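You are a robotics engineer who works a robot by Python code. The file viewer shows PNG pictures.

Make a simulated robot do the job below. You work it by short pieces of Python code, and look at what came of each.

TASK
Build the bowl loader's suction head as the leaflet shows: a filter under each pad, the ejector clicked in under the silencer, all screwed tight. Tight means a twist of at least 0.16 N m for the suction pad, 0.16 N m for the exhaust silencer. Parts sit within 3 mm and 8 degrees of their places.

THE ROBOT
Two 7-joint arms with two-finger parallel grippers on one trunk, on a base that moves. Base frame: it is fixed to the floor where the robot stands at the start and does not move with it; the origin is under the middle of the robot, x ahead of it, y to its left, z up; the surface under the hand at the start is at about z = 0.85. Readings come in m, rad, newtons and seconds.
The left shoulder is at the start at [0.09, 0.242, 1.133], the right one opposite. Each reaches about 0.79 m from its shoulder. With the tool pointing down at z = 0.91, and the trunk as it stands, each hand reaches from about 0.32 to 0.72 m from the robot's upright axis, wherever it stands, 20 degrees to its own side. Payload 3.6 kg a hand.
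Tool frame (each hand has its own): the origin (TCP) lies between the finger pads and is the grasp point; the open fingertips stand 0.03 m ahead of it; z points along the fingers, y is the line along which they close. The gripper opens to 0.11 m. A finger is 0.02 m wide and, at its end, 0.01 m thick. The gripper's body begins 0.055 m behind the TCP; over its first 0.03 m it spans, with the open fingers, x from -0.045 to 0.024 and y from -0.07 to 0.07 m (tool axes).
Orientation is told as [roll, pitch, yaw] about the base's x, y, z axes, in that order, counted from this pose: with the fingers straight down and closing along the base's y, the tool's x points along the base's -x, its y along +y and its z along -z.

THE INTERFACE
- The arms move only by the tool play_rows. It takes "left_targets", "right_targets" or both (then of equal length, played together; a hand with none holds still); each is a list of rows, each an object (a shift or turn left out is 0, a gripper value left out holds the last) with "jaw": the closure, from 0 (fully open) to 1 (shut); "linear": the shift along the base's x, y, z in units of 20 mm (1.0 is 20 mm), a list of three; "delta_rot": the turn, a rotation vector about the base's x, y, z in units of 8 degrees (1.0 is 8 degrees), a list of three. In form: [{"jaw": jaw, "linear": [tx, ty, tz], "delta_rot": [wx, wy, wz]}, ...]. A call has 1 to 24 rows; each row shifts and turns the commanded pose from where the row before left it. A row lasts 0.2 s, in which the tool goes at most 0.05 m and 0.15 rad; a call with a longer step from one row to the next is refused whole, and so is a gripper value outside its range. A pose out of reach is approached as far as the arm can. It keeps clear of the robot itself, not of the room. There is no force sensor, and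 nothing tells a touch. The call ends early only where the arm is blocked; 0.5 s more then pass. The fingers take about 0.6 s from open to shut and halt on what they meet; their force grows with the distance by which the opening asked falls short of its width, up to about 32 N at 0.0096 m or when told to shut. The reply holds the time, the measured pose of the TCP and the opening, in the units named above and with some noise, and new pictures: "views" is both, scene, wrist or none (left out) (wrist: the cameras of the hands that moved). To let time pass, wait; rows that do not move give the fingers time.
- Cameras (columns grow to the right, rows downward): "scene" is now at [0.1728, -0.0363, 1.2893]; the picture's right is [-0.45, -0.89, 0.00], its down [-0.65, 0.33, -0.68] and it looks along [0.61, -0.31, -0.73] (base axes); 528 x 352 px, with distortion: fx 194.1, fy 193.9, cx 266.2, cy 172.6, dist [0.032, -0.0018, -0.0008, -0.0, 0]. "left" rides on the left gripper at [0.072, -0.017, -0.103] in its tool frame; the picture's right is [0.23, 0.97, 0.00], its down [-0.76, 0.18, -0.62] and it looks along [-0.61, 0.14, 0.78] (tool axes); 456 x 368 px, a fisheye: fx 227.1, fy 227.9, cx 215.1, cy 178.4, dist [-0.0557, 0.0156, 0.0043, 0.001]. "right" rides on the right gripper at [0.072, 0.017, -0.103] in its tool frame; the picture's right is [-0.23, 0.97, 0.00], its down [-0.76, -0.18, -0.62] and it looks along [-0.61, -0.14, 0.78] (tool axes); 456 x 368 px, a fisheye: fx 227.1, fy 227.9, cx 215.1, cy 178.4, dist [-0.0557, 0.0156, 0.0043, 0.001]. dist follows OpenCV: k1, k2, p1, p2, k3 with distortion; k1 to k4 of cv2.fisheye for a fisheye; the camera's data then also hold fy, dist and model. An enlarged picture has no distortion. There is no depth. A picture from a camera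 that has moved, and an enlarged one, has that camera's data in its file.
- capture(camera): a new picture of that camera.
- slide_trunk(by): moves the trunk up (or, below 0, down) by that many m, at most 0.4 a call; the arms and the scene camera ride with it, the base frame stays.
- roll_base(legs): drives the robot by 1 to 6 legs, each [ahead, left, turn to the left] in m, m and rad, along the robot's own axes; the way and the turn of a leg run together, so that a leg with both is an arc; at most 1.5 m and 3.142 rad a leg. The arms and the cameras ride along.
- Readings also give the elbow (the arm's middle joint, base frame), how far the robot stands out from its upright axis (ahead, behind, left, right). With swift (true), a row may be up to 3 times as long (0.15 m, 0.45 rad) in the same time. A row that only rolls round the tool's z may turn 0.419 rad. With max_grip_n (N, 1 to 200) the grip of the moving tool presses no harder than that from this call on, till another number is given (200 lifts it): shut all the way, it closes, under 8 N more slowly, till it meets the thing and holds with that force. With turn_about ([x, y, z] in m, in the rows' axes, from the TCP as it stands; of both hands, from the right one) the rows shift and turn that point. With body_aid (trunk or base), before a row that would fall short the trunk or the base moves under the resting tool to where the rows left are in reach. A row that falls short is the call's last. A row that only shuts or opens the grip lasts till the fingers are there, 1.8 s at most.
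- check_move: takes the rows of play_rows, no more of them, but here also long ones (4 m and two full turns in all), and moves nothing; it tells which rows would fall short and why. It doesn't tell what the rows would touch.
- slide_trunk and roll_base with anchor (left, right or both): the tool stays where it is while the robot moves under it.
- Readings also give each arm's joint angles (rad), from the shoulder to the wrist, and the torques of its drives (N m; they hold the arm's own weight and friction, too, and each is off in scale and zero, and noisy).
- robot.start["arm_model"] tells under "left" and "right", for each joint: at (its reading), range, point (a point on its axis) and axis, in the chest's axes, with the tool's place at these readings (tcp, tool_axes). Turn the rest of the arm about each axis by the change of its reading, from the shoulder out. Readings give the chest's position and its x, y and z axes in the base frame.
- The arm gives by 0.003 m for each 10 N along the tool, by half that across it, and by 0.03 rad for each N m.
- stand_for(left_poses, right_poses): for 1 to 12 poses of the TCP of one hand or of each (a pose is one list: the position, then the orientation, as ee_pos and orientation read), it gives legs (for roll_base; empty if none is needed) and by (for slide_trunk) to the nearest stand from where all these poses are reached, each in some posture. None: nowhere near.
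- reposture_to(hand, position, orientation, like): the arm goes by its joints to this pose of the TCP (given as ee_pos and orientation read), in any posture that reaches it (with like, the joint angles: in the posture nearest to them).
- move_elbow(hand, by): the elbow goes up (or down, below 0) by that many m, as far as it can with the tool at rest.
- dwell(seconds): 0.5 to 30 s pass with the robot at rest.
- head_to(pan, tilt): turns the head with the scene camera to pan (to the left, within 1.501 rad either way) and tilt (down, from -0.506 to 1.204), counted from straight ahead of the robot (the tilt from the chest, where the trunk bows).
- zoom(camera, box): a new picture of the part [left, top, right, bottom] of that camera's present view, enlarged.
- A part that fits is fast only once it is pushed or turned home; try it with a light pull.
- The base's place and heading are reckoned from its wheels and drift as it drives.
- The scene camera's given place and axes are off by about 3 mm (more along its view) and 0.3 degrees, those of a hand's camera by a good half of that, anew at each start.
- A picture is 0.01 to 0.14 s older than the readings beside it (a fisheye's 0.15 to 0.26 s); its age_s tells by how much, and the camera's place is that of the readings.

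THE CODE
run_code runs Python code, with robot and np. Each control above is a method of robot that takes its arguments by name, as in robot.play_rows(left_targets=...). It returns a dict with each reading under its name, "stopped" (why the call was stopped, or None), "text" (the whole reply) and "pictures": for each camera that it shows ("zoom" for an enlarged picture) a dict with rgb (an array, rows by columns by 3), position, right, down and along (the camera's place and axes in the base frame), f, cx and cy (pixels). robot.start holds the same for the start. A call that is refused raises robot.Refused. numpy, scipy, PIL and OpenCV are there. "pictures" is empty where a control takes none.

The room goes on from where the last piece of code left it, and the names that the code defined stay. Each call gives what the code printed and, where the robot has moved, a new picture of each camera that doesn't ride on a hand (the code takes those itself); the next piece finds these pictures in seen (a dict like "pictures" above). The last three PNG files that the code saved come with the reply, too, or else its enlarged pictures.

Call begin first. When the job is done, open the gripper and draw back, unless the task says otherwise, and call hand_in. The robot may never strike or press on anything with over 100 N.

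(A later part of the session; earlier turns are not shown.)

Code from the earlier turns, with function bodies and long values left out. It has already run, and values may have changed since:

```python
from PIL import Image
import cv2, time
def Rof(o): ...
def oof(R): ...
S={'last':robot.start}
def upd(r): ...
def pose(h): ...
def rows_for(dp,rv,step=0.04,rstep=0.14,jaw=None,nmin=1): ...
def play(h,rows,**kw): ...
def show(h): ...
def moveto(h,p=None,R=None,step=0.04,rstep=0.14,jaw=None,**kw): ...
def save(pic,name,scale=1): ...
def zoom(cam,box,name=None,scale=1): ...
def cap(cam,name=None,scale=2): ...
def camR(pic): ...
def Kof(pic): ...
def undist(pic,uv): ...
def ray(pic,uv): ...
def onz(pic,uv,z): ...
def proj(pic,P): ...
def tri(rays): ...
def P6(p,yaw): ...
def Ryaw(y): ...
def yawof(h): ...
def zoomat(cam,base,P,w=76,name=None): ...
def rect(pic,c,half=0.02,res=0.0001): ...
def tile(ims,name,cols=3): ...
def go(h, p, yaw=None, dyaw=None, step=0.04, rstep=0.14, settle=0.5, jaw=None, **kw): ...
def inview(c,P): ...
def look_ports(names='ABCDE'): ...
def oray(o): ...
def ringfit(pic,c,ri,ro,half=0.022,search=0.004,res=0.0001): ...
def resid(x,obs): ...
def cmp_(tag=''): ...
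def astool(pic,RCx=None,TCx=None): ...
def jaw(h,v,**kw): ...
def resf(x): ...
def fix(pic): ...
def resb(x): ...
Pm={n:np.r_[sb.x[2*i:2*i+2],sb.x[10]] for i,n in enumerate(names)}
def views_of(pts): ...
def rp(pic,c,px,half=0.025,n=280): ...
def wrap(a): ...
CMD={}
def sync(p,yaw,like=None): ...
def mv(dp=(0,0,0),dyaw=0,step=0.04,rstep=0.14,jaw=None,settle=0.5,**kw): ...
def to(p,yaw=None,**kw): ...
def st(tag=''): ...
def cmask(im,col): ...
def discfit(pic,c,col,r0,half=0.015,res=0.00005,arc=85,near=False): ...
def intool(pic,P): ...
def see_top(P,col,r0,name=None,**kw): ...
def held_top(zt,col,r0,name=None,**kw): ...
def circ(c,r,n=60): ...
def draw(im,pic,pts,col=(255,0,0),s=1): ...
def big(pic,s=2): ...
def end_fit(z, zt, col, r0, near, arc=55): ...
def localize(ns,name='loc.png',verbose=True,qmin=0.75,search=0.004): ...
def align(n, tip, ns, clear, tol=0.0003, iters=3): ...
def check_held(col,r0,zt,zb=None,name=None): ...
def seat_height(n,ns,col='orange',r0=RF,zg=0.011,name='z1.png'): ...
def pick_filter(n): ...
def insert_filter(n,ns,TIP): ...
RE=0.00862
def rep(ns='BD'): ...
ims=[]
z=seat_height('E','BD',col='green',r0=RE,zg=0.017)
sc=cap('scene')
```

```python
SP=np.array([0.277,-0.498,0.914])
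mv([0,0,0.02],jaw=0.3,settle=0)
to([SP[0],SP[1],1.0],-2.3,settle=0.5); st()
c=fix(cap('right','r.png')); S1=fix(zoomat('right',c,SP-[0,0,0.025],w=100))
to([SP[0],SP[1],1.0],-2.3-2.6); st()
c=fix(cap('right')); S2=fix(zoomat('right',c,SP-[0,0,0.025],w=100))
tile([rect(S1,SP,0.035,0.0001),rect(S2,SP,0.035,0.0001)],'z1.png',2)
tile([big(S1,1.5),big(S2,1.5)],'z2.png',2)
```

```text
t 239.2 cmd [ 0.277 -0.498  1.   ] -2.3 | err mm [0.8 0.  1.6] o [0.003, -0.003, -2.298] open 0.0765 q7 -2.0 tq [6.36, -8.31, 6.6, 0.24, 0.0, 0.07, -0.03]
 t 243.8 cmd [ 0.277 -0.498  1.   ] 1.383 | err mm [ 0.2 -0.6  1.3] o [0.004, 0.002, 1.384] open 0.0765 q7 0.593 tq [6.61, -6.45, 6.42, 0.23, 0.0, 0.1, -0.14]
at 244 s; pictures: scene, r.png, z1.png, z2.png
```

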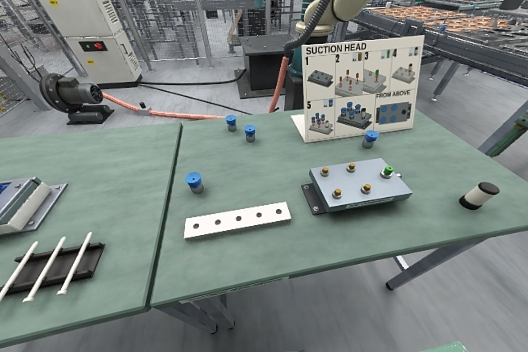

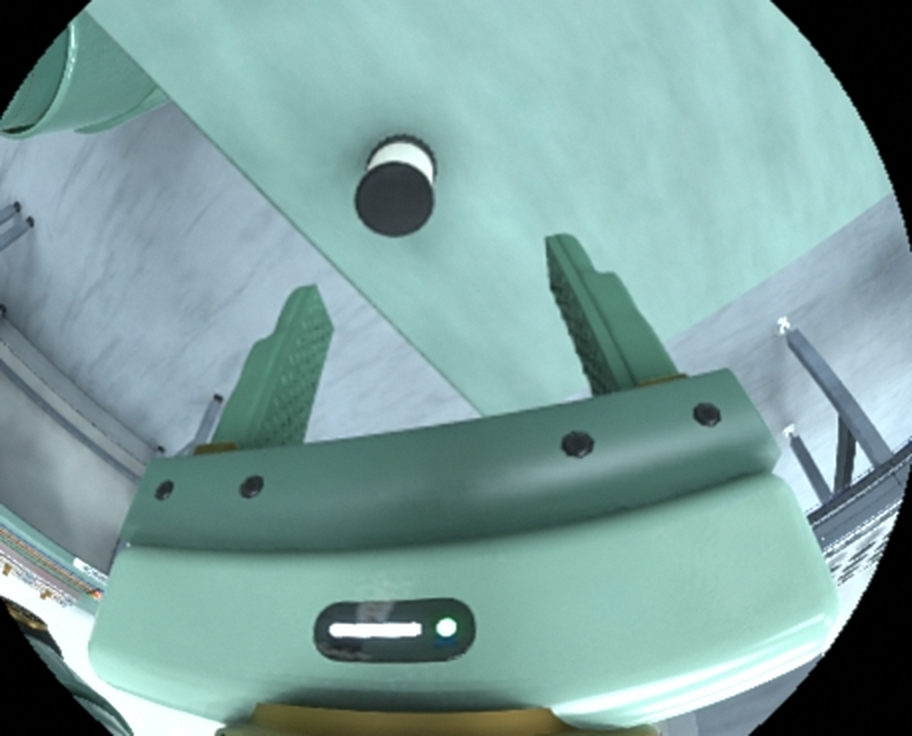

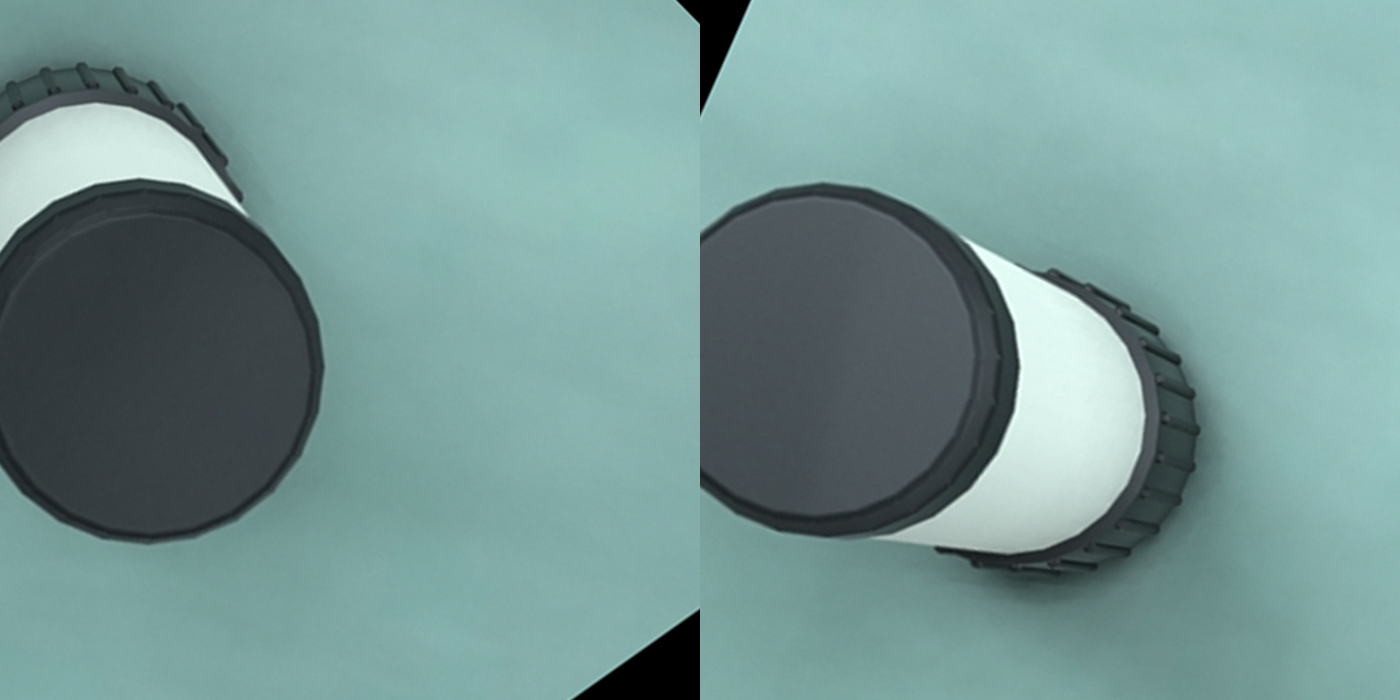

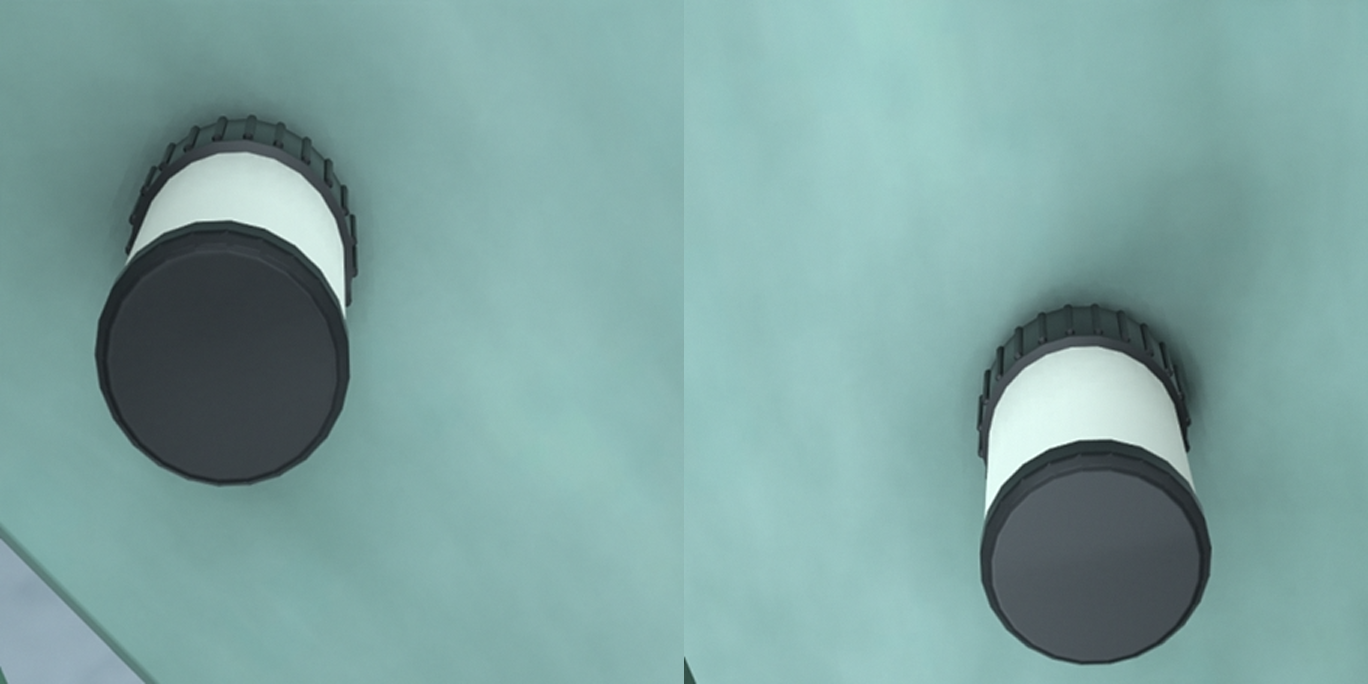

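```python
_cm=cmask
def cmask(im,col):
    f=im.astype(float)
    if col=='dark': return (f[...,1]<108)&(f[...,1]<f[...,2]+6)
    return _cm(im,col)
SP=np.array([0.276,-0.476,0.914]); rs=[]; ims=[]
for s_ in (S1,S2):
    Q,r,e,im=discfit(s_,SP,'dark',0.0175,half=0.03,res=0.0001,arc=80); print(Q,r,e); d=Q-s_['position']; rs.append((s_['position'],d/np.linalg.norm(d),r/np.linalg.norm(d))); ims.append(im)
p,e=tri([r[:2] for r in rs]); print(p,e,[r[2]*np.linalg.norm(p-r[0]) for r in rs]); SP=p; RS=float(np.mean([r[2]*np.linalg.norm(p-r[0]) for r in rs]))
tile(ims,'z1.png',2)
ims=[]
for s_ in (S1,S2):
    im=big(s_,1.5)
    for zz,rr in [(SP[2],RS),(0.85,0.0185),(0.866,0.0185)]: draw(im,s_,circ([SP[0],SP[1],zz],rr),(255,0,0),1.5)
    ims.append(im)
tile(ims,'z2.png',2)
```

```text
[ 0.27531105 -0.47768209  0.914     ] 0.017629369147348844 0.04141603770831115
[ 0.27595019 -0.47545186  0.914     ] 0.017578553012434422 0.04044471698569016
[ 0.27586553 -0.47705879  0.91678064] [np.float64(0.00042391386444070553), np.float64(0.00042391386444074717)] [np.float64(0.017378518776187485), np.float64(0.01731547164267338)]
at 244 s; pictures: z1.png, z2.png
```

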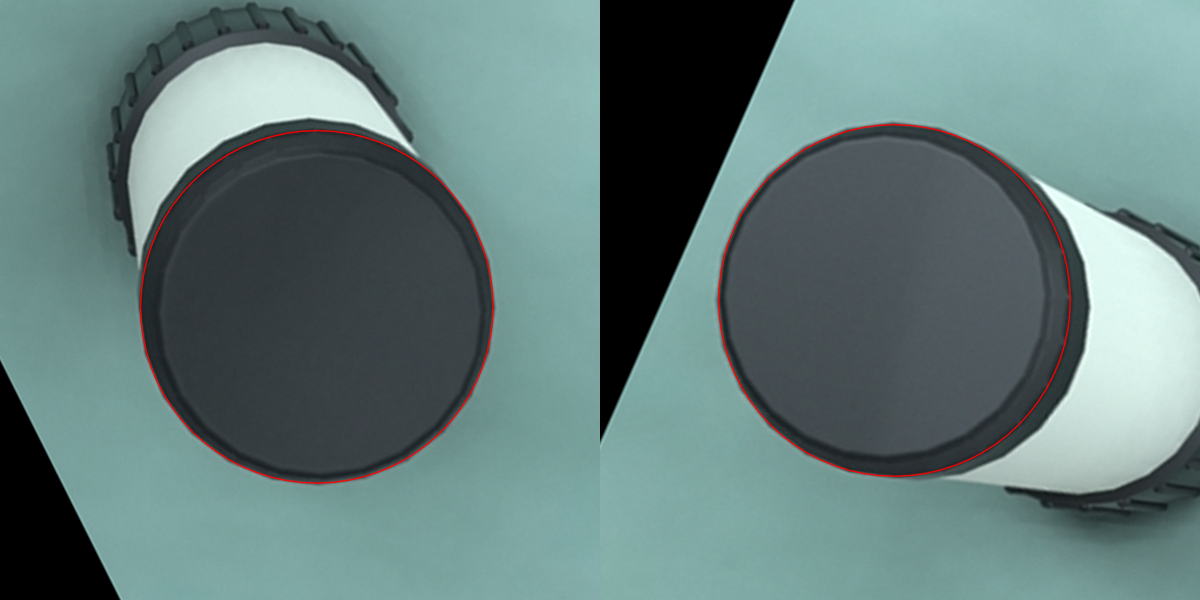

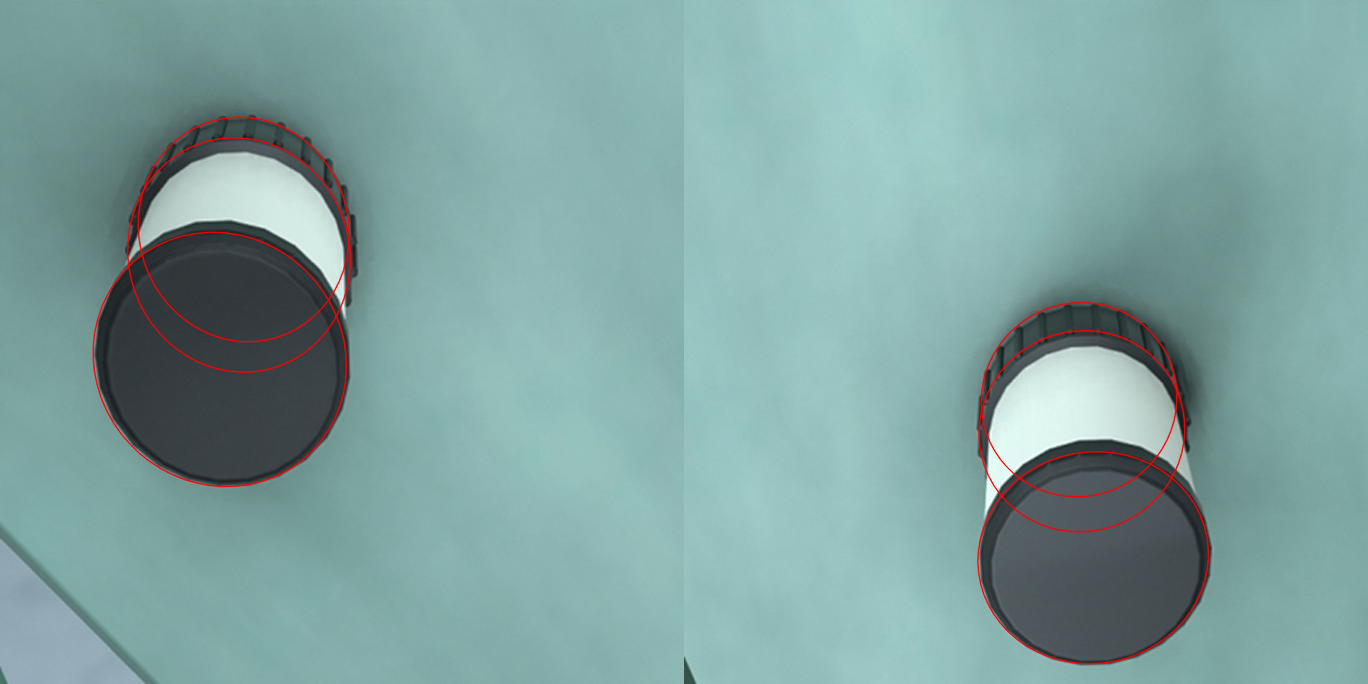

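```python
def see_top(P,col,r0,name=None,w=76,**kw):
    c=fix(cap('right')); z=fix(zoomat('right',c,P,w=w)); Q,r,e,im=discfit(z,P,col,r0,**kw)
    if name: Image.fromarray(im).save(name)
    Qs=z['position']+(Q-z['position'])*r0/r
    print('  rim',np.round(Q,4),'r',round(r*1000,2),'res',round(e,3),'in tool mm',np.round(intool(z,Q)*1000,2),'scaled',np.round(intool(z,Qs)*1000,2)); return Q,Qs,z
kw=dict(w=110,half=0.026,res=0.0001,arc=80)
YS=-1.6
to([SP[0],SP[1],0.975],YS,jaw=0.3); st()
for zt,tol in ((0.035,0.005),(0.012,0.003),(-0.003,0.003)):
    Q,Qs,z=see_top(SP,'dark',RS,**kw); v=intool(z,Qs); assert np.linalg.norm(v[:2])<tol
    mv(z['Rt']@(v-[0,0,zt]),step=0.008); st()
Q,Qs,z=see_top(SP,'dark',RS,'z1.png',**kw); v=intool(z,Qs)
cap('right','r.png')
```

```text
 t 249.5 cmd [ 0.2759 -0.4771  0.975 ] -1.6 | err mm [0.7 0.7 2.8] o [0.0, -0.005, -1.602] open 0.0765 q7 -2.539 tq [6.46, -0.69, 6.85, -0.27, 0.04, 0.07, -0.02]
  rim [ 0.2753 -0.479   0.9168] r 17.42 res 0.039 in tool mm [-2.67 -1.21 61.81] scaled [-2.34 -1.13 61.09]
 t 251.0 cmd [ 0.2747 -0.4794  0.9489] -1.6 | err mm [1.1 0.2 1.9] o [0.0, -0.005, -1.602] open 0.0765 q7 -2.459 tq [6.58, 0.89, 6.93, 0.02, 0.04, 0.06, -0.02]
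  rim [ 0.2751 -0.4793  0.9168] r 17.47 res 0.041 in tool mm [-0.42 -0.37 36.59] scaled [ 0.1  -0.26 35.6 ]
 t 252.5 cmd [ 0.2745 -0.4794  0.9253] -1.6 | err mm [0.8 0.6 2.8] o [0.0, -0.005, -1.602] open 0.0765 q7 -2.403 tq [6.39, 1.77, 7.1, -0.23, 0.03, 0.05, 0.0]
  rim [ 0.2756 -0.4778  0.9168] r 17.12 res 0.052 in tool mm [ 0.12  0.14 11.37] scaled [-0.84 -0.06 12.86]
 t 253.7 cmd [ 0.2744 -0.4803  0.9095] -1.6 | err mm [2.5 0.8 1.8] o [0.0, -0.005, -1.602] open 0.0765 q7 -2.374 tq [6.58, 1.67, 7.05, -0.47, 0.05, 0.04, -0.05]
  rim [ 0.2746 -0.479   0.9168] r 17.19 res 0.069 in tool mm [-0.38 -0.54 -3.34] scaled [-1.04 -0.69 -2.44]
at 254 s; pictures: scene, z1.png, r.png
```

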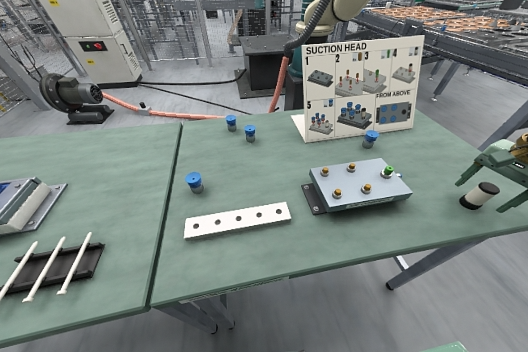

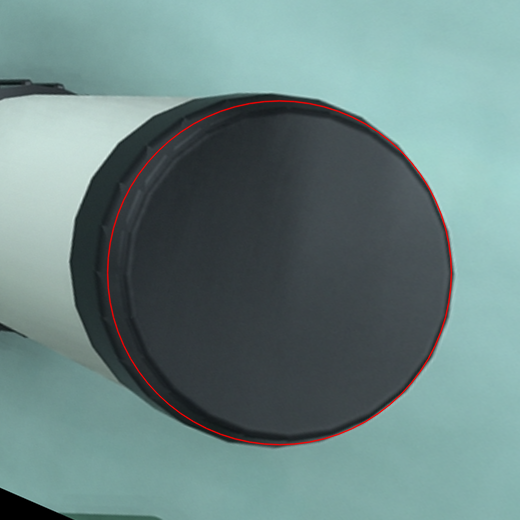

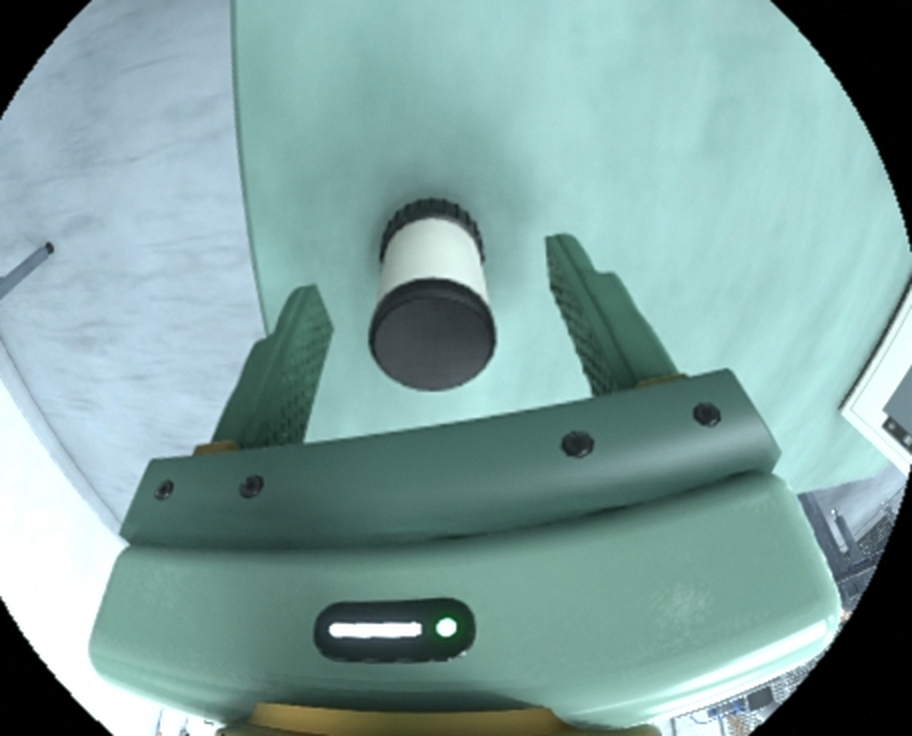

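```python
mv(z['Rt']@np.array([-0.0006,-0.0006,0]),step=0.003)
Q,Qs,z=see_top(SP,'dark',RS,**kw)
jaw('right',0.6,max_grip_n=15); jaw('right',1.0,max_grip_n=15); upd(robot.dwell(seconds=0.5)); st('gripped')
mv([0,0,0.02],step=0.005,settle=0); to([CMD['p'][0],CMD['p'][1],1.03],step=0.02); st()
to([Pm['E'][0],Pm['E'][1],1.03],-0.8,step=0.03); st(); print(S['last']['text'])
c=fix(cap('right','r.png')); z=fix(zoomat('right',astool(c),[0,0,0.02],w=130)); im=big(z,2); zt_=astool(z)
for zz,rr in [(-0.003,RS),(0.0015,RS),(0.0478,0.0185),(0.0638,0.0185)]: draw(im,zt_,circ([0,0,zz],rr),(255,0,0),2)
Image.fromarray(im).save('z1.png')
sc=cap('scene'); zs=zoomat('scene',sc,Pm['E']+[0,0,0.045],w=90); save(zs,'z2.png',2)
```

```text
rim [ 0.2755 -0.4796  0.9168] r 17.17 res 0.072 in tool mm [ 0.47  0.62 -3.89] scaled [-0.27  0.46 -2.88]
gripped t 258.2 cmd [ 0.2738 -0.4809  0.9095] -1.6 | err mm [1.5 0.3 1. ] o [-0.004, -0.001, -1.602] open 0.0342 q7 -2.379 tq [6.12, 1.56, 6.93, -0.16, 0.05, 0.09, -0.04]
 t 261.3 cmd [ 0.2738 -0.4809  1.03  ] -1.6 | err mm [2.3 0.1 0.8] o [-0.004, -0.001, -1.602] open 0.0342 q7 -2.714 tq [6.65, 1.92, 6.53, -0.34, 0.04, 0.03, -0.03]
 t 263.8 cmd [ 0.42   -0.3194  1.03  ] -0.8 | err mm [3.  0.4 4. ] o [0.0, -0.001, -0.798] open 0.0342 q7 -2.875 tq [11.41, -0.28, 6.95, -0.6, 0.05, 0.01, 0.0]
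t: 263.8
left_ee_pos: [0.474, 0.3487, 1.2161]
left_orientation: [-0.001, 0.003, 0.315]
left_opening: 0.1099
left_joint angles: [2.697, 1.033, -1.635, 2.035, -1.843, 2.601, -2.449]
left_joint torques: [8.54, -5.42, 5.17, -3.13, -0.05, 0.13, 0.0]
left_elbow: [0.419, 0.5994, 1.2721]
right_ee_pos: [0.423, -0.319, 1.034]
right_orientation: [0.0, -0.001, -0.798]
right_opening: 0.0342
right_joint angles: [1.833, 1.223, -1.335, 1.834, -2.342, 2.34, -2.875]
right_joint torques: [11.41, -0.28, 6.95, -0.6, 0.05, 0.01, 0.0]
right_elbow: [0.1515, -0.3855, 1.1427]
trunk travel left (down, up): [-0.245, 0.518]
robot x, y, heading: [0.0816, 0.1821, -0.289]
stands out: [0.514, 0.308, 0.561, 0.594]
chest position: [0.1545, 0.164, 1.131]
chest axes: [[0.9393, -0.2774, -0.2018], [0.2833, 0.959, 0.0002], [0.1935, -0.0573, 0.9794]]
head pan, tilt: [-0.202, 0.801]
at 264 s; pictures: scene, r.png, z1.png, z2.png
```

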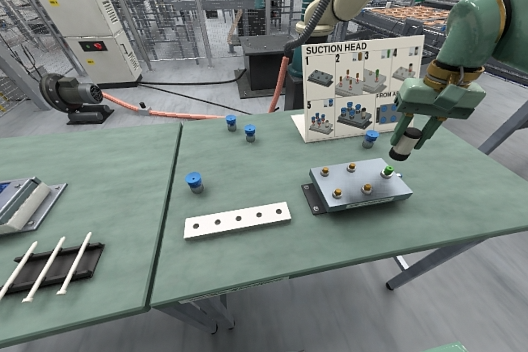

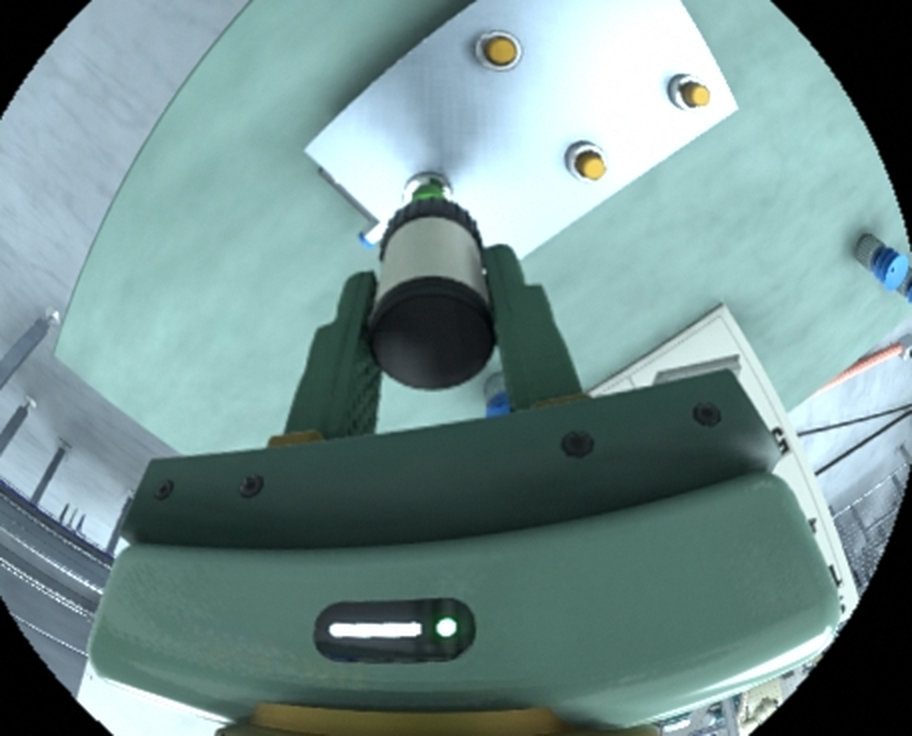

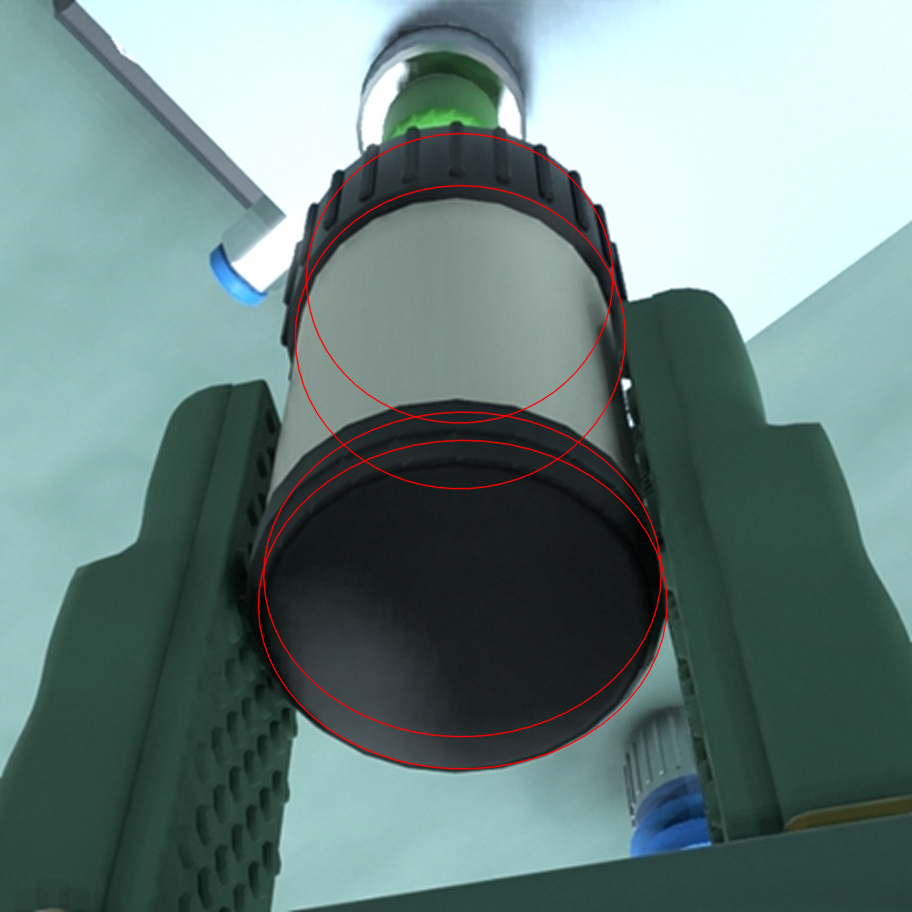

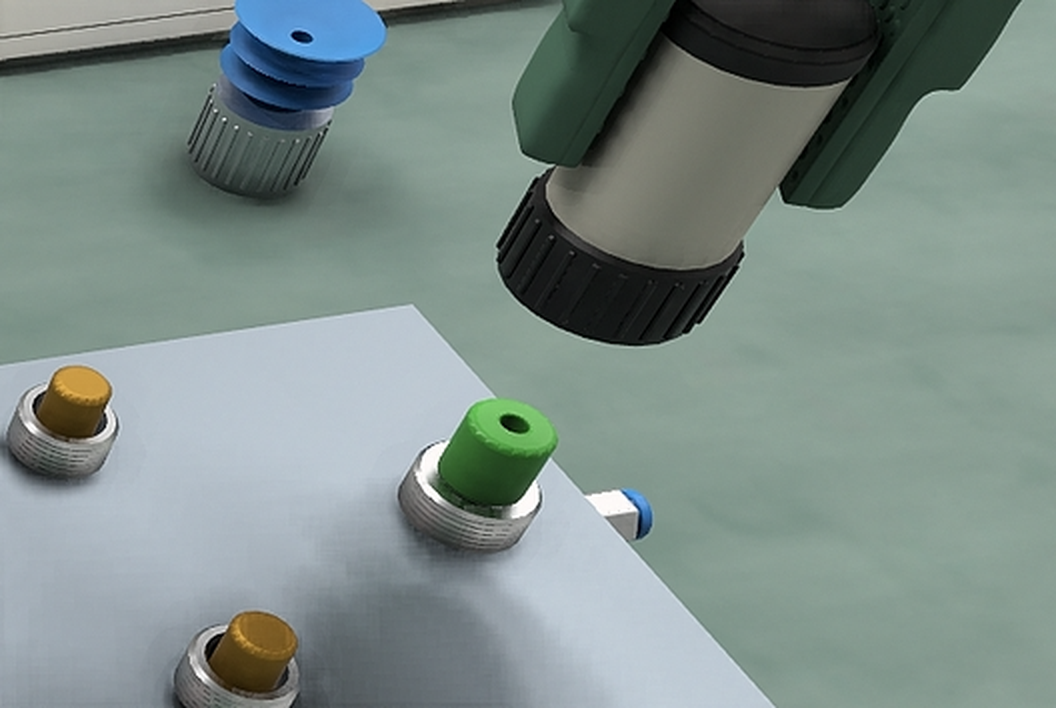

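```python
TIP=np.array([0.0,-0.0002,0.0645])
e,pt,Rt=align('E',TIP,'ABCD',0.022,tol=0.0005,iters=2)
def rep2(n,ns,tag=''):
    pt,Rt,c=localize(ns,verbose=False,name='loc.png'); tp=pt+Rt@TIP-Pm[n]; r=S['last']
    print(tag,'tip-port',np.round(tp*1000,2),'pt-cmd',np.round((pt-CMD['p'])*1000,1),'tilt',np.round(oof(Rt)[:2],3),'yaw err',round(wrap(oof(Rt)[2]-CMD['yaw']),3),'q7',r['right_joint angles'][6],'tq',[r['right_joint torques'][i] for i in (0,2,6)]); return tp,pt
for d in (0.012,0.004):
    tp,pt=rep2('E','ABCD'); mv([-tp[0]*0.7,-tp[1]*0.7,d-tp[2]],step=0.003)
tp,pt=rep2('E','ABCD'); g0=pt[2]-CMD['p'][2]
ims=[zoomat('scene',sc,Pm['E']+[0,0,0.01],w=50)['rgb']]
for i in range(8):
    mv([-tp[0]*0.5,-tp[1]*0.5,-0.0015],step=0.001); tp,pt=rep2('E','ABCD')
    if pt[2]-CMD['p'][2]-g0>0.0013: break
ims.append(zoomat('scene',sc,Pm['E']+[0,0,0.01],w=50)['rgb']); tile([cv2.resize(i,None,fx=1.3,fy=1.3) for i in ims],'z2.png',2)
```

```text
loc [('A', np.float64(1.41)), ('B', np.float64(1.59)), ('D', np.float64(1.86))] pt [ 0.4221 -0.318   1.033 ] o [ 0.0008  0.0017 -0.7975] cost 7.1 pt-cmd [2.1 1.5 3. ]
  err mm [ -1.93  -1.43 -32.32]
  loc [('A', np.float64(1.35)), ('B', np.float64(1.5)), ('D', np.float64(1.92))] pt [ 0.4196 -0.3195  1.0006] o [ 4.000e-04 -1.000e-03 -7.976e-01] cost 4.4 pt-cmd [1.6 1.3 2.9]
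  err mm [0.44 0.28 0.04]
  loc [('A', np.float64(1.36)), ('B', np.float64(1.5)), ('D', np.float64(1.92))] pt [ 0.4197 -0.3195  1.0006] o [ 6.000e-04 -1.100e-03 -7.975e-01] cost 3.5 pt-cmd [1.2 1.1 2.9]
  err mm [0.35 0.22 0.07]
 tip-port [-0.36 -0.22 21.92] pt-cmd [1.2 1.1 2.8] tilt [ 0.001 -0.001] yaw err 0.003 q7 -2.803 tq [11.52, 7.0, -0.02]
 tip-port [ 0.06  0.37 11.96] pt-cmd [1.5 1.4 2.8] tilt [0.001 0.001] yaw err 0.002 q7 -2.78 tq [11.65, 6.88, -0.04]
 tip-port [-0.1  -0.49  3.28] pt-cmd [1.2 0.8 2.1] tilt [ 0.002 -0.   ] yaw err 0.001 q7 -2.766 tq [11.84, 6.88, 0.01]
 tip-port [-0.77 -0.1   1.43] pt-cmd [0.5 0.9 1.7] tilt [0.002 0.   ] yaw err 0.002 q7 -2.761 tq [11.32, 6.84, -0.03]
 tip-port [ 0.24  0.18 -0.44] pt-cmd [1.1 1.2 1.4] tilt [ 0.002 -0.001] yaw err 0.002 q7 -2.758 tq [11.38, 6.85, -0.03]
 tip-port [ 0.21  0.18 -1.63] pt-cmd [1.1 1.3 1.7] tilt [ 0.003 -0.001] yaw err 0.002 q7 -2.754 tq [11.6, 6.79, -0.03]
 tip-port [ 0.34  0.18 -2.8 ] pt-cmd [1.5 1.4 2. ] tilt [ 0.002 -0.   ] yaw err 0.002 q7 -2.752 tq [12.07, 6.57, -0.05]
 tip-port [ 0.42  0.29 -4.17] pt-cmd [1.7 1.6 2.1] tilt [ 0.002 -0.001] yaw err 0.002 q7 -2.749 tq [11.7, 6.99, -0.01]
 tip-port [ 0.57 -0.21 -4.83] pt-cmd [1.7 1.4 3. ] tilt [ 0.003 -0.007] yaw err 0.003 q7 -2.745 tq [9.78, 5.42, 0.01]
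 tip-port [ 0.11  0.14 -5.62] pt-cmd [1.4 1.7 3.7] tilt [ 0.005 -0.008] yaw err 0.002 q7 -2.74 tq [8.84, 4.93, 0.01]
at 278 s; pictures: scene, loc.png, z2.png
```

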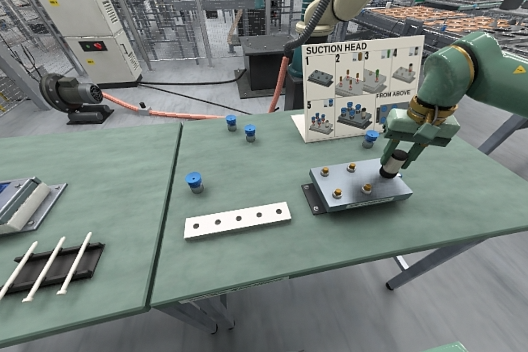

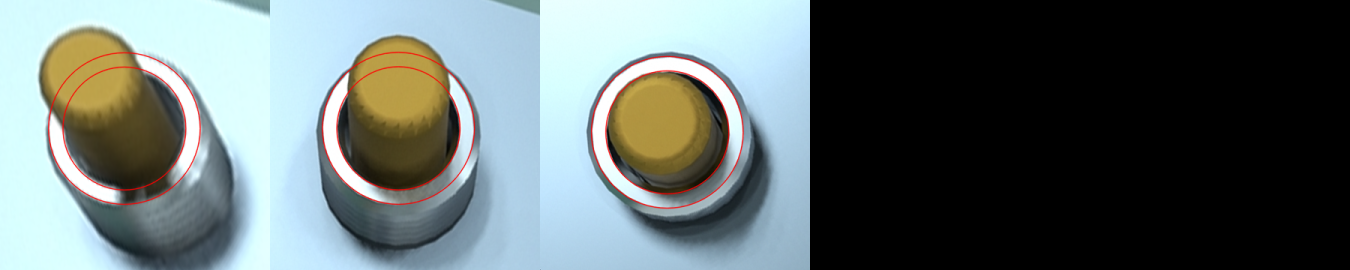

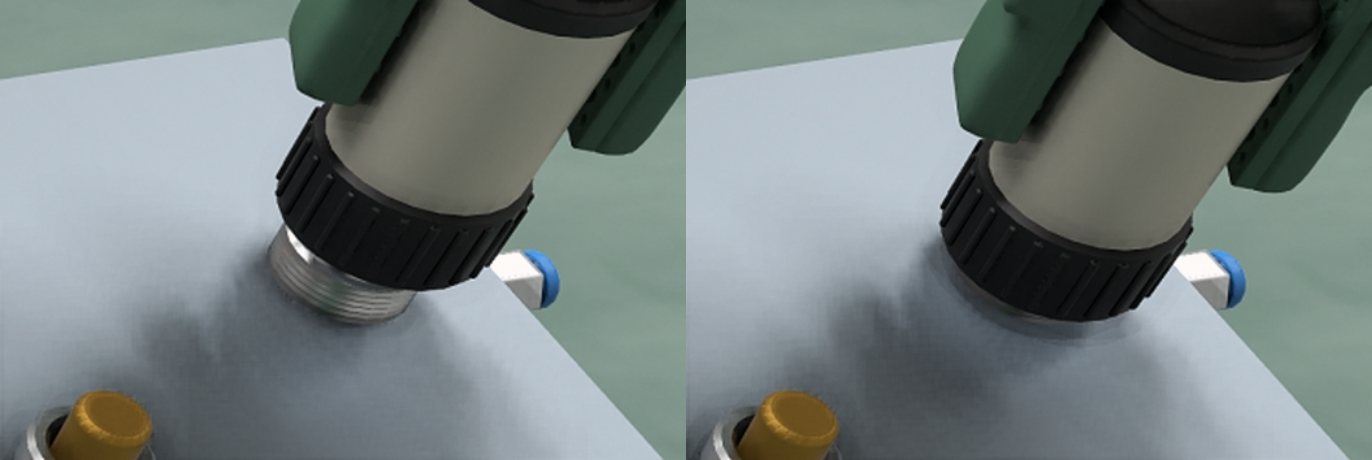

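```python
def tq7(n=6):
    v=[upd(robot.dwell(seconds=0.5))['right_joint torques'][6] for i in range(n)]; return round(float(np.mean(v)),3)
print('tq7 base',tq7(8))
ims=[]
for i in range(4):
    mv([0,0,0],-0.6,rstep=0.1); tp,pt=rep2('E','ABCD',str(round(CMD['yaw'],2))); t7=tq7(3); print('   tq7',t7)
    sc=cap('scene'); ims.append(zoomat('scene',sc,Pm['E']+[0,0,0.01],w=50)['rgb'])
    if abs(t7)>0.25: break
tile(ims,'z2.png',2)
```

```text
tq7 base -0.029
-1.4 tip-port [ 0.23 -1.08 -8.06] pt-cmd [2.1 0.4 1.3] tilt [ 0.001 -0.003] yaw err -0.002 q7 -2.157 tq [11.03, 6.52, 0.03]
   tq7 -0.007
-2.0 tip-port [-0.42 -0.92 -7.67] pt-cmd [1.4 0.6 1.6] tilt [ 0.004 -0.003] yaw err -0.0 q7 -1.581 tq [11.08, 6.74, 0.04]
   tq7 -0.007
-2.6 tip-port [-0.85 -0.53 -7.95] pt-cmd [1.1 0.7 1.4] tilt [ 0.001 -0.003] yaw err 0.003 q7 -1.011 tq [12.75, 8.1, 0.01]
   tq7 -0.007
-3.2 tip-port [-1.03  0.37 -8.55] pt-cmd [1.1 1.5 0.8] tilt [ 0.001 -0.006] yaw err -0.001 q7 -0.436 tq [13.3, 7.66, -0.01]
   tq7 0.027
at 297 s; pictures: scene, loc.png, z2.png
```

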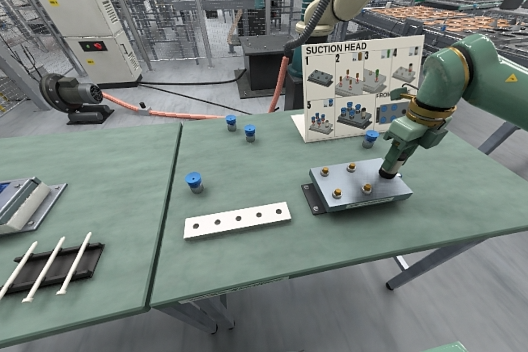

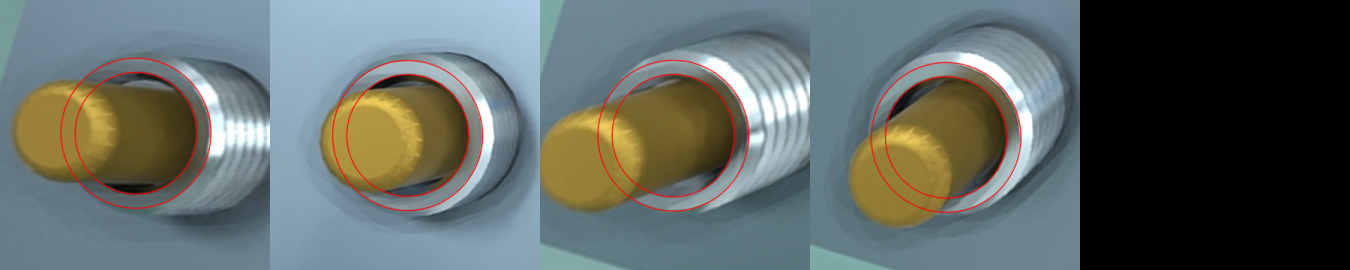

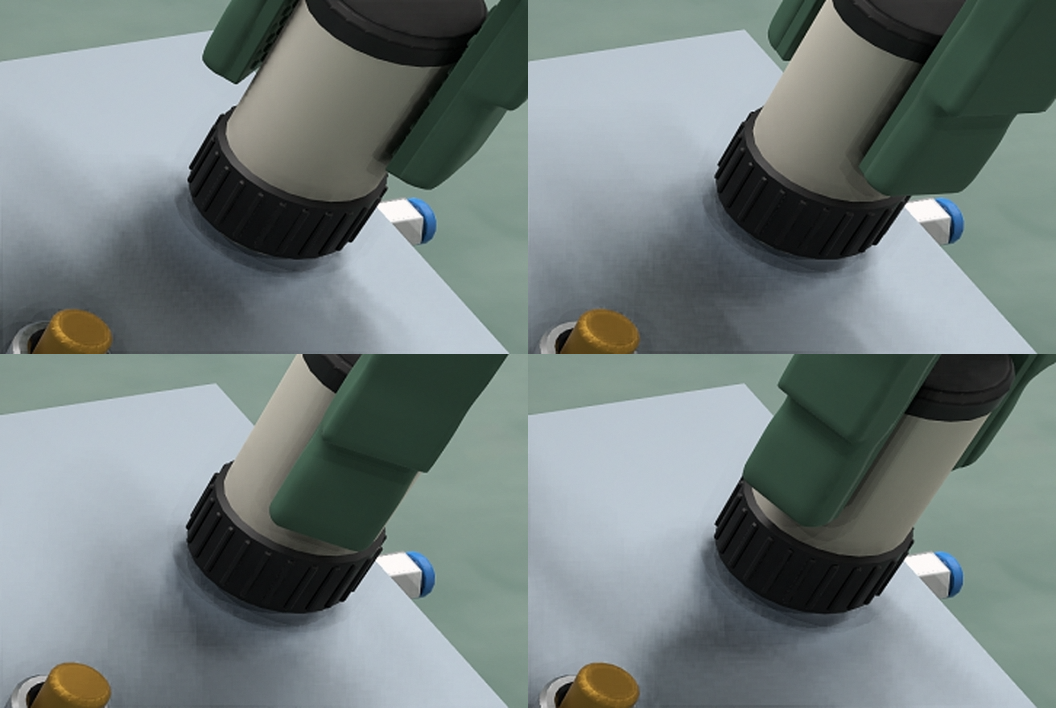

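```python
def screw(dyaw,ecc=(0,0),pitch=0.003,rstep=0.1,dp=(0,0,0),**kw):
    n=int(np.ceil(abs(dyaw)/rstep)); rows=[]; e=np.array([ecc[0],ecc[1],0]); tot=np.zeros(3)
    for i in range(n):
        y0=CMD['yaw']+dyaw*i/n; y1=CMD['yaw']+dyaw*(i+1)/n
        d=-(Ryaw(y1)-Ryaw(y0))@e+[0,0,pitch*dyaw/n/(2*np.pi)]+np.array(dp)/n; tot+=d
        rows.append({'linear':(d/0.02).tolist(),'delta_rot':[0,0,float(dyaw/n/np.radians(8))]})
    r=play('right',rows,**kw); CMD['p']=CMD['p']+tot; CMD['yaw']+=dyaw
    bad=[l for l in r['text'].split('\n') if 'reach' in l or 'short' in l or 'block' in l]
    if bad: print('!!',bad)
    return r
TIP=np.array([0.00105,-0.0002,0.0645]); ims=[]
tp,pt=rep2('E','ABCD')
mv([0,0,-0.0012])
for i in range(5):
    r=screw(-0.5,TIP[:2]); t0=r['right_joint torques'][6]; t7=tq7(3); tp,pt=rep2('E','ABCD',str(round(CMD['yaw'],2))); print('   tq7',t0,t7)
    sc=cap('scene'); ims.append(zoomat('scene',sc,Pm['E']+[0,0,0.01],w=50)['rgb'])
    if abs(t7)>0.2: break
tile(ims,'z2.png',3)
```

```text
tip-port [ 0.02  0.31 -8.55] pt-cmd [1.1 1.5 0.8] tilt [ 0.001 -0.005] yaw err -0.001 q7 -0.436 tq [13.22, 8.19, 0.01]
  skip D 0.98 0.15
-3.7 tip-port [ 0.04  0.12 -8.35] pt-cmd [1.1 1.2 2.4] tilt [ 0.002 -0.005] yaw err 0.004 q7 0.028 tq [12.36, 7.52, -0.03]
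   tq7 0.04 -0.04
-4.2 tip-port [ 0.1   0.   -8.43] pt-cmd [1.  1.  2.6] tilt [ 0.002 -0.003] yaw err 0.005 q7 0.515 tq [11.28, 6.11, -0.07]
   tq7 -0.08 -0.07
-4.7 tip-port [ 0.23 -0.46 -8.31] pt-cmd [1.1 0.5 2.9] tilt [ 0.003 -0.003] yaw err 0.001 q7 1.002 tq [12.51, 7.15, -0.09]
   tq7 -0.02 -0.08
  skip D 0.992 0.57
-5.2 tip-port [-0.88 -1.1  -7.82] pt-cmd [-0.1 -0.2  3.7] tilt [ 0.003 -0.003] yaw err -0.005 q7 1.525 tq [12.66, 7.35, -0.04]
   tq7 0.06 -0.05
-5.7 tip-port [-2.55 -2.44 -7.8 ] pt-cmd [-2.  -3.4  3.9] tilt [ 0.026 -0.02 ] yaw err -0.014 q7 2.002 tq [12.64, 7.1, -0.1]
   tq7 0.02 -0.06
at 312 s; pictures: scene, loc.png, z2.png
```

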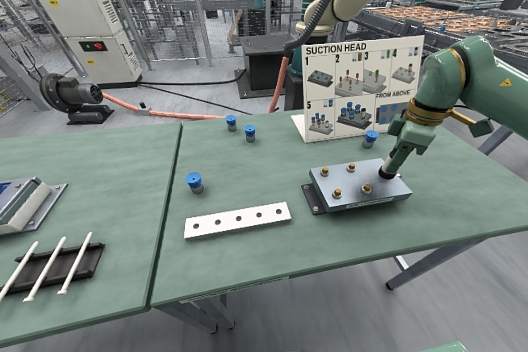

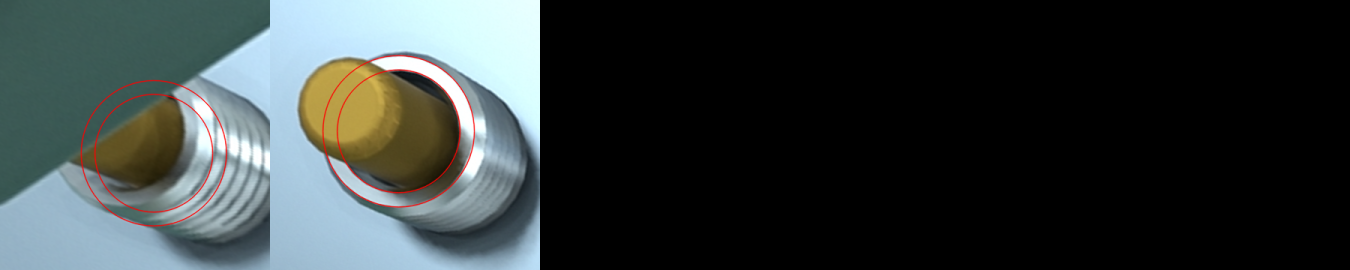

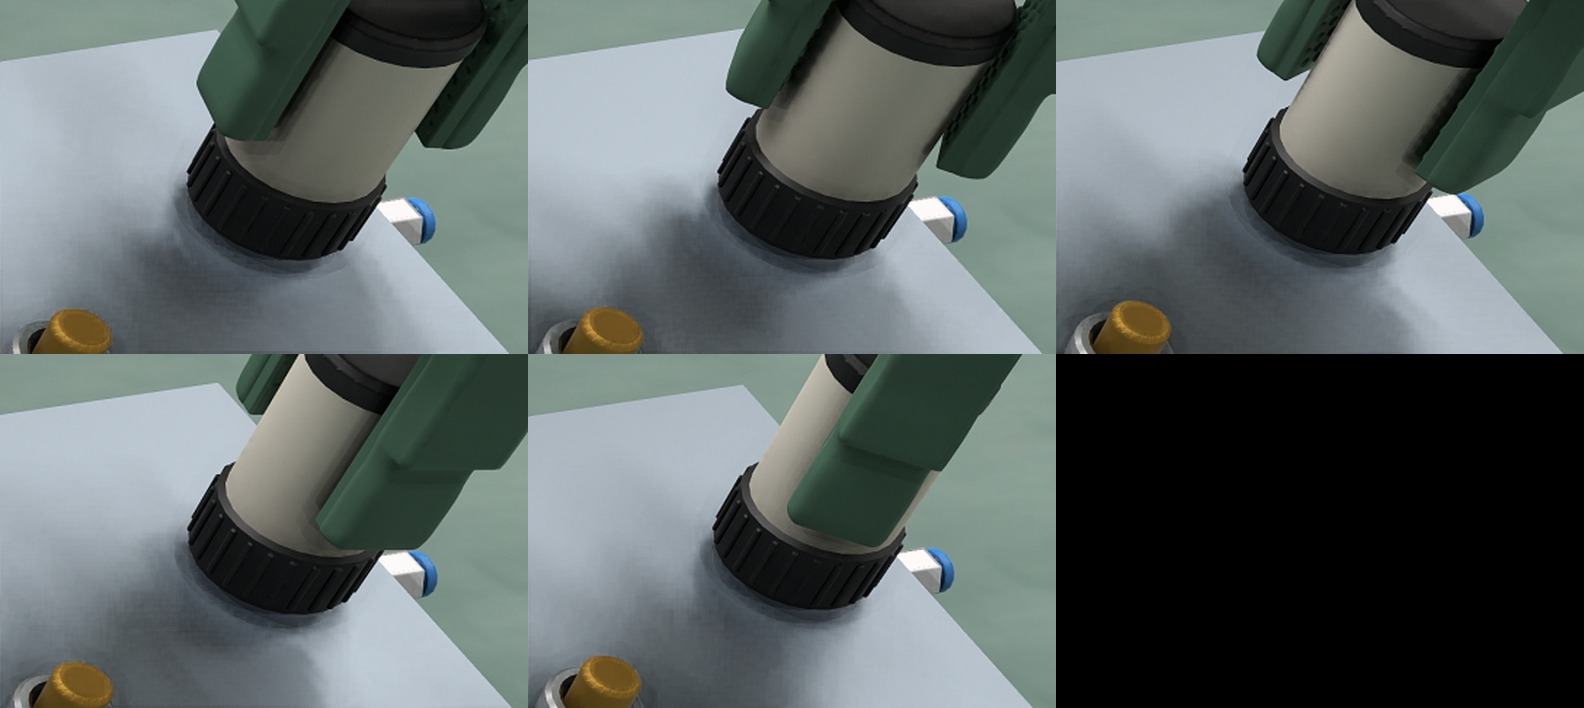

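```python
def scene_fix(pts,ns,w=90,center=None):
    # scene zoom, shifted so that ring n lies where the model says
    sc=cap('scene'); z=zoomat('scene',sc,center,w=w); return z
def gauge(n,ref,name=None,w=70,zs=(),r=0.0185):
    z=scene_fix(None,None,w=w,center=(Pm[n]+Pm[ref])/2+[0,0,0.005]); return z
G0=gauge('E','D'); st()
mv([0,0,0.0045],step=0.001); st()
G1=gauge('E','D')
mv([0,0,-0.004],step=0.001); st()
G2=gauge('E','D')
def shift(a,b,box):
    x0,y0,x1,y1=box; A=cv2.cvtColor(a['rgb'],cv2.COLOR_RGB2GRAY).astype(np.float32); B=cv2.cvtColor(b['rgb'],cv2.COLOR_RGB2GRAY).astype(np.float32)
    m=cv2.matchTemplate(B[max(y0-15,0):y1+15,max(x0-15,0):x1+15],A[y0:y1,x0:x1],cv2.TM_CCOEFF_NORMED); m2=cv2.resize(m,None,fx=10,fy=10,interpolation=cv2.INTER_CUBIC)
    iy,ix=np.unravel_index(m2.argmax(),m2.shape); return np.round([(ix-4.5)/10-min(15,x0),(iy-4.5)/10-min(15,y0)],1)
tile([big(g,1.3) for g in (G0,G1,G2)],'z2.png',2)
im=big(G2,2)
for n in 'D': draw(im,G2,circ(Pm[n],0.01),(255,0,0),2); draw(im,G2,circ(Pm[n]-[0,0,0.012],0.011),(255,0,0),2)
draw(im,G2,circ(Pm['E']-[0,0,0.0083],0.0185),(255,0,0),2)
Image.fromarray(im).save('z1.png')
```

```text
t 311.7 cmd [ 0.4201 -0.3198  0.9669] 0.583 | err mm [ 0.3 -0.2  2.5] o [0.003, -0.003, 0.586] open 0.0339 q7 2.002 tq [12.64, 4.83, 7.1, 0.26, -0.23, -0.26, -0.1]
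 t 313.7 cmd [ 0.4201 -0.3198  0.9714] 0.583 | err mm [ 0.3 -0.2 -2. ] o [0.002, -0.002, 0.588] open 0.0339 q7 2.026 tq [17.29, 4.98, 11.19, 0.8, -0.26, -0.48, 0.0]
 t 315.2 cmd [ 0.4201 -0.3198  0.9674] 0.583 | err mm [ 0.3 -0.2  2. ] o [0.002, -0.002, 0.588] open 0.0339 q7 2.026 tq [12.98, 4.13, 7.42, 0.26, -0.23, -0.31, -0.01]
at 315 s; pictures: scene, z2.png, z1.png
```

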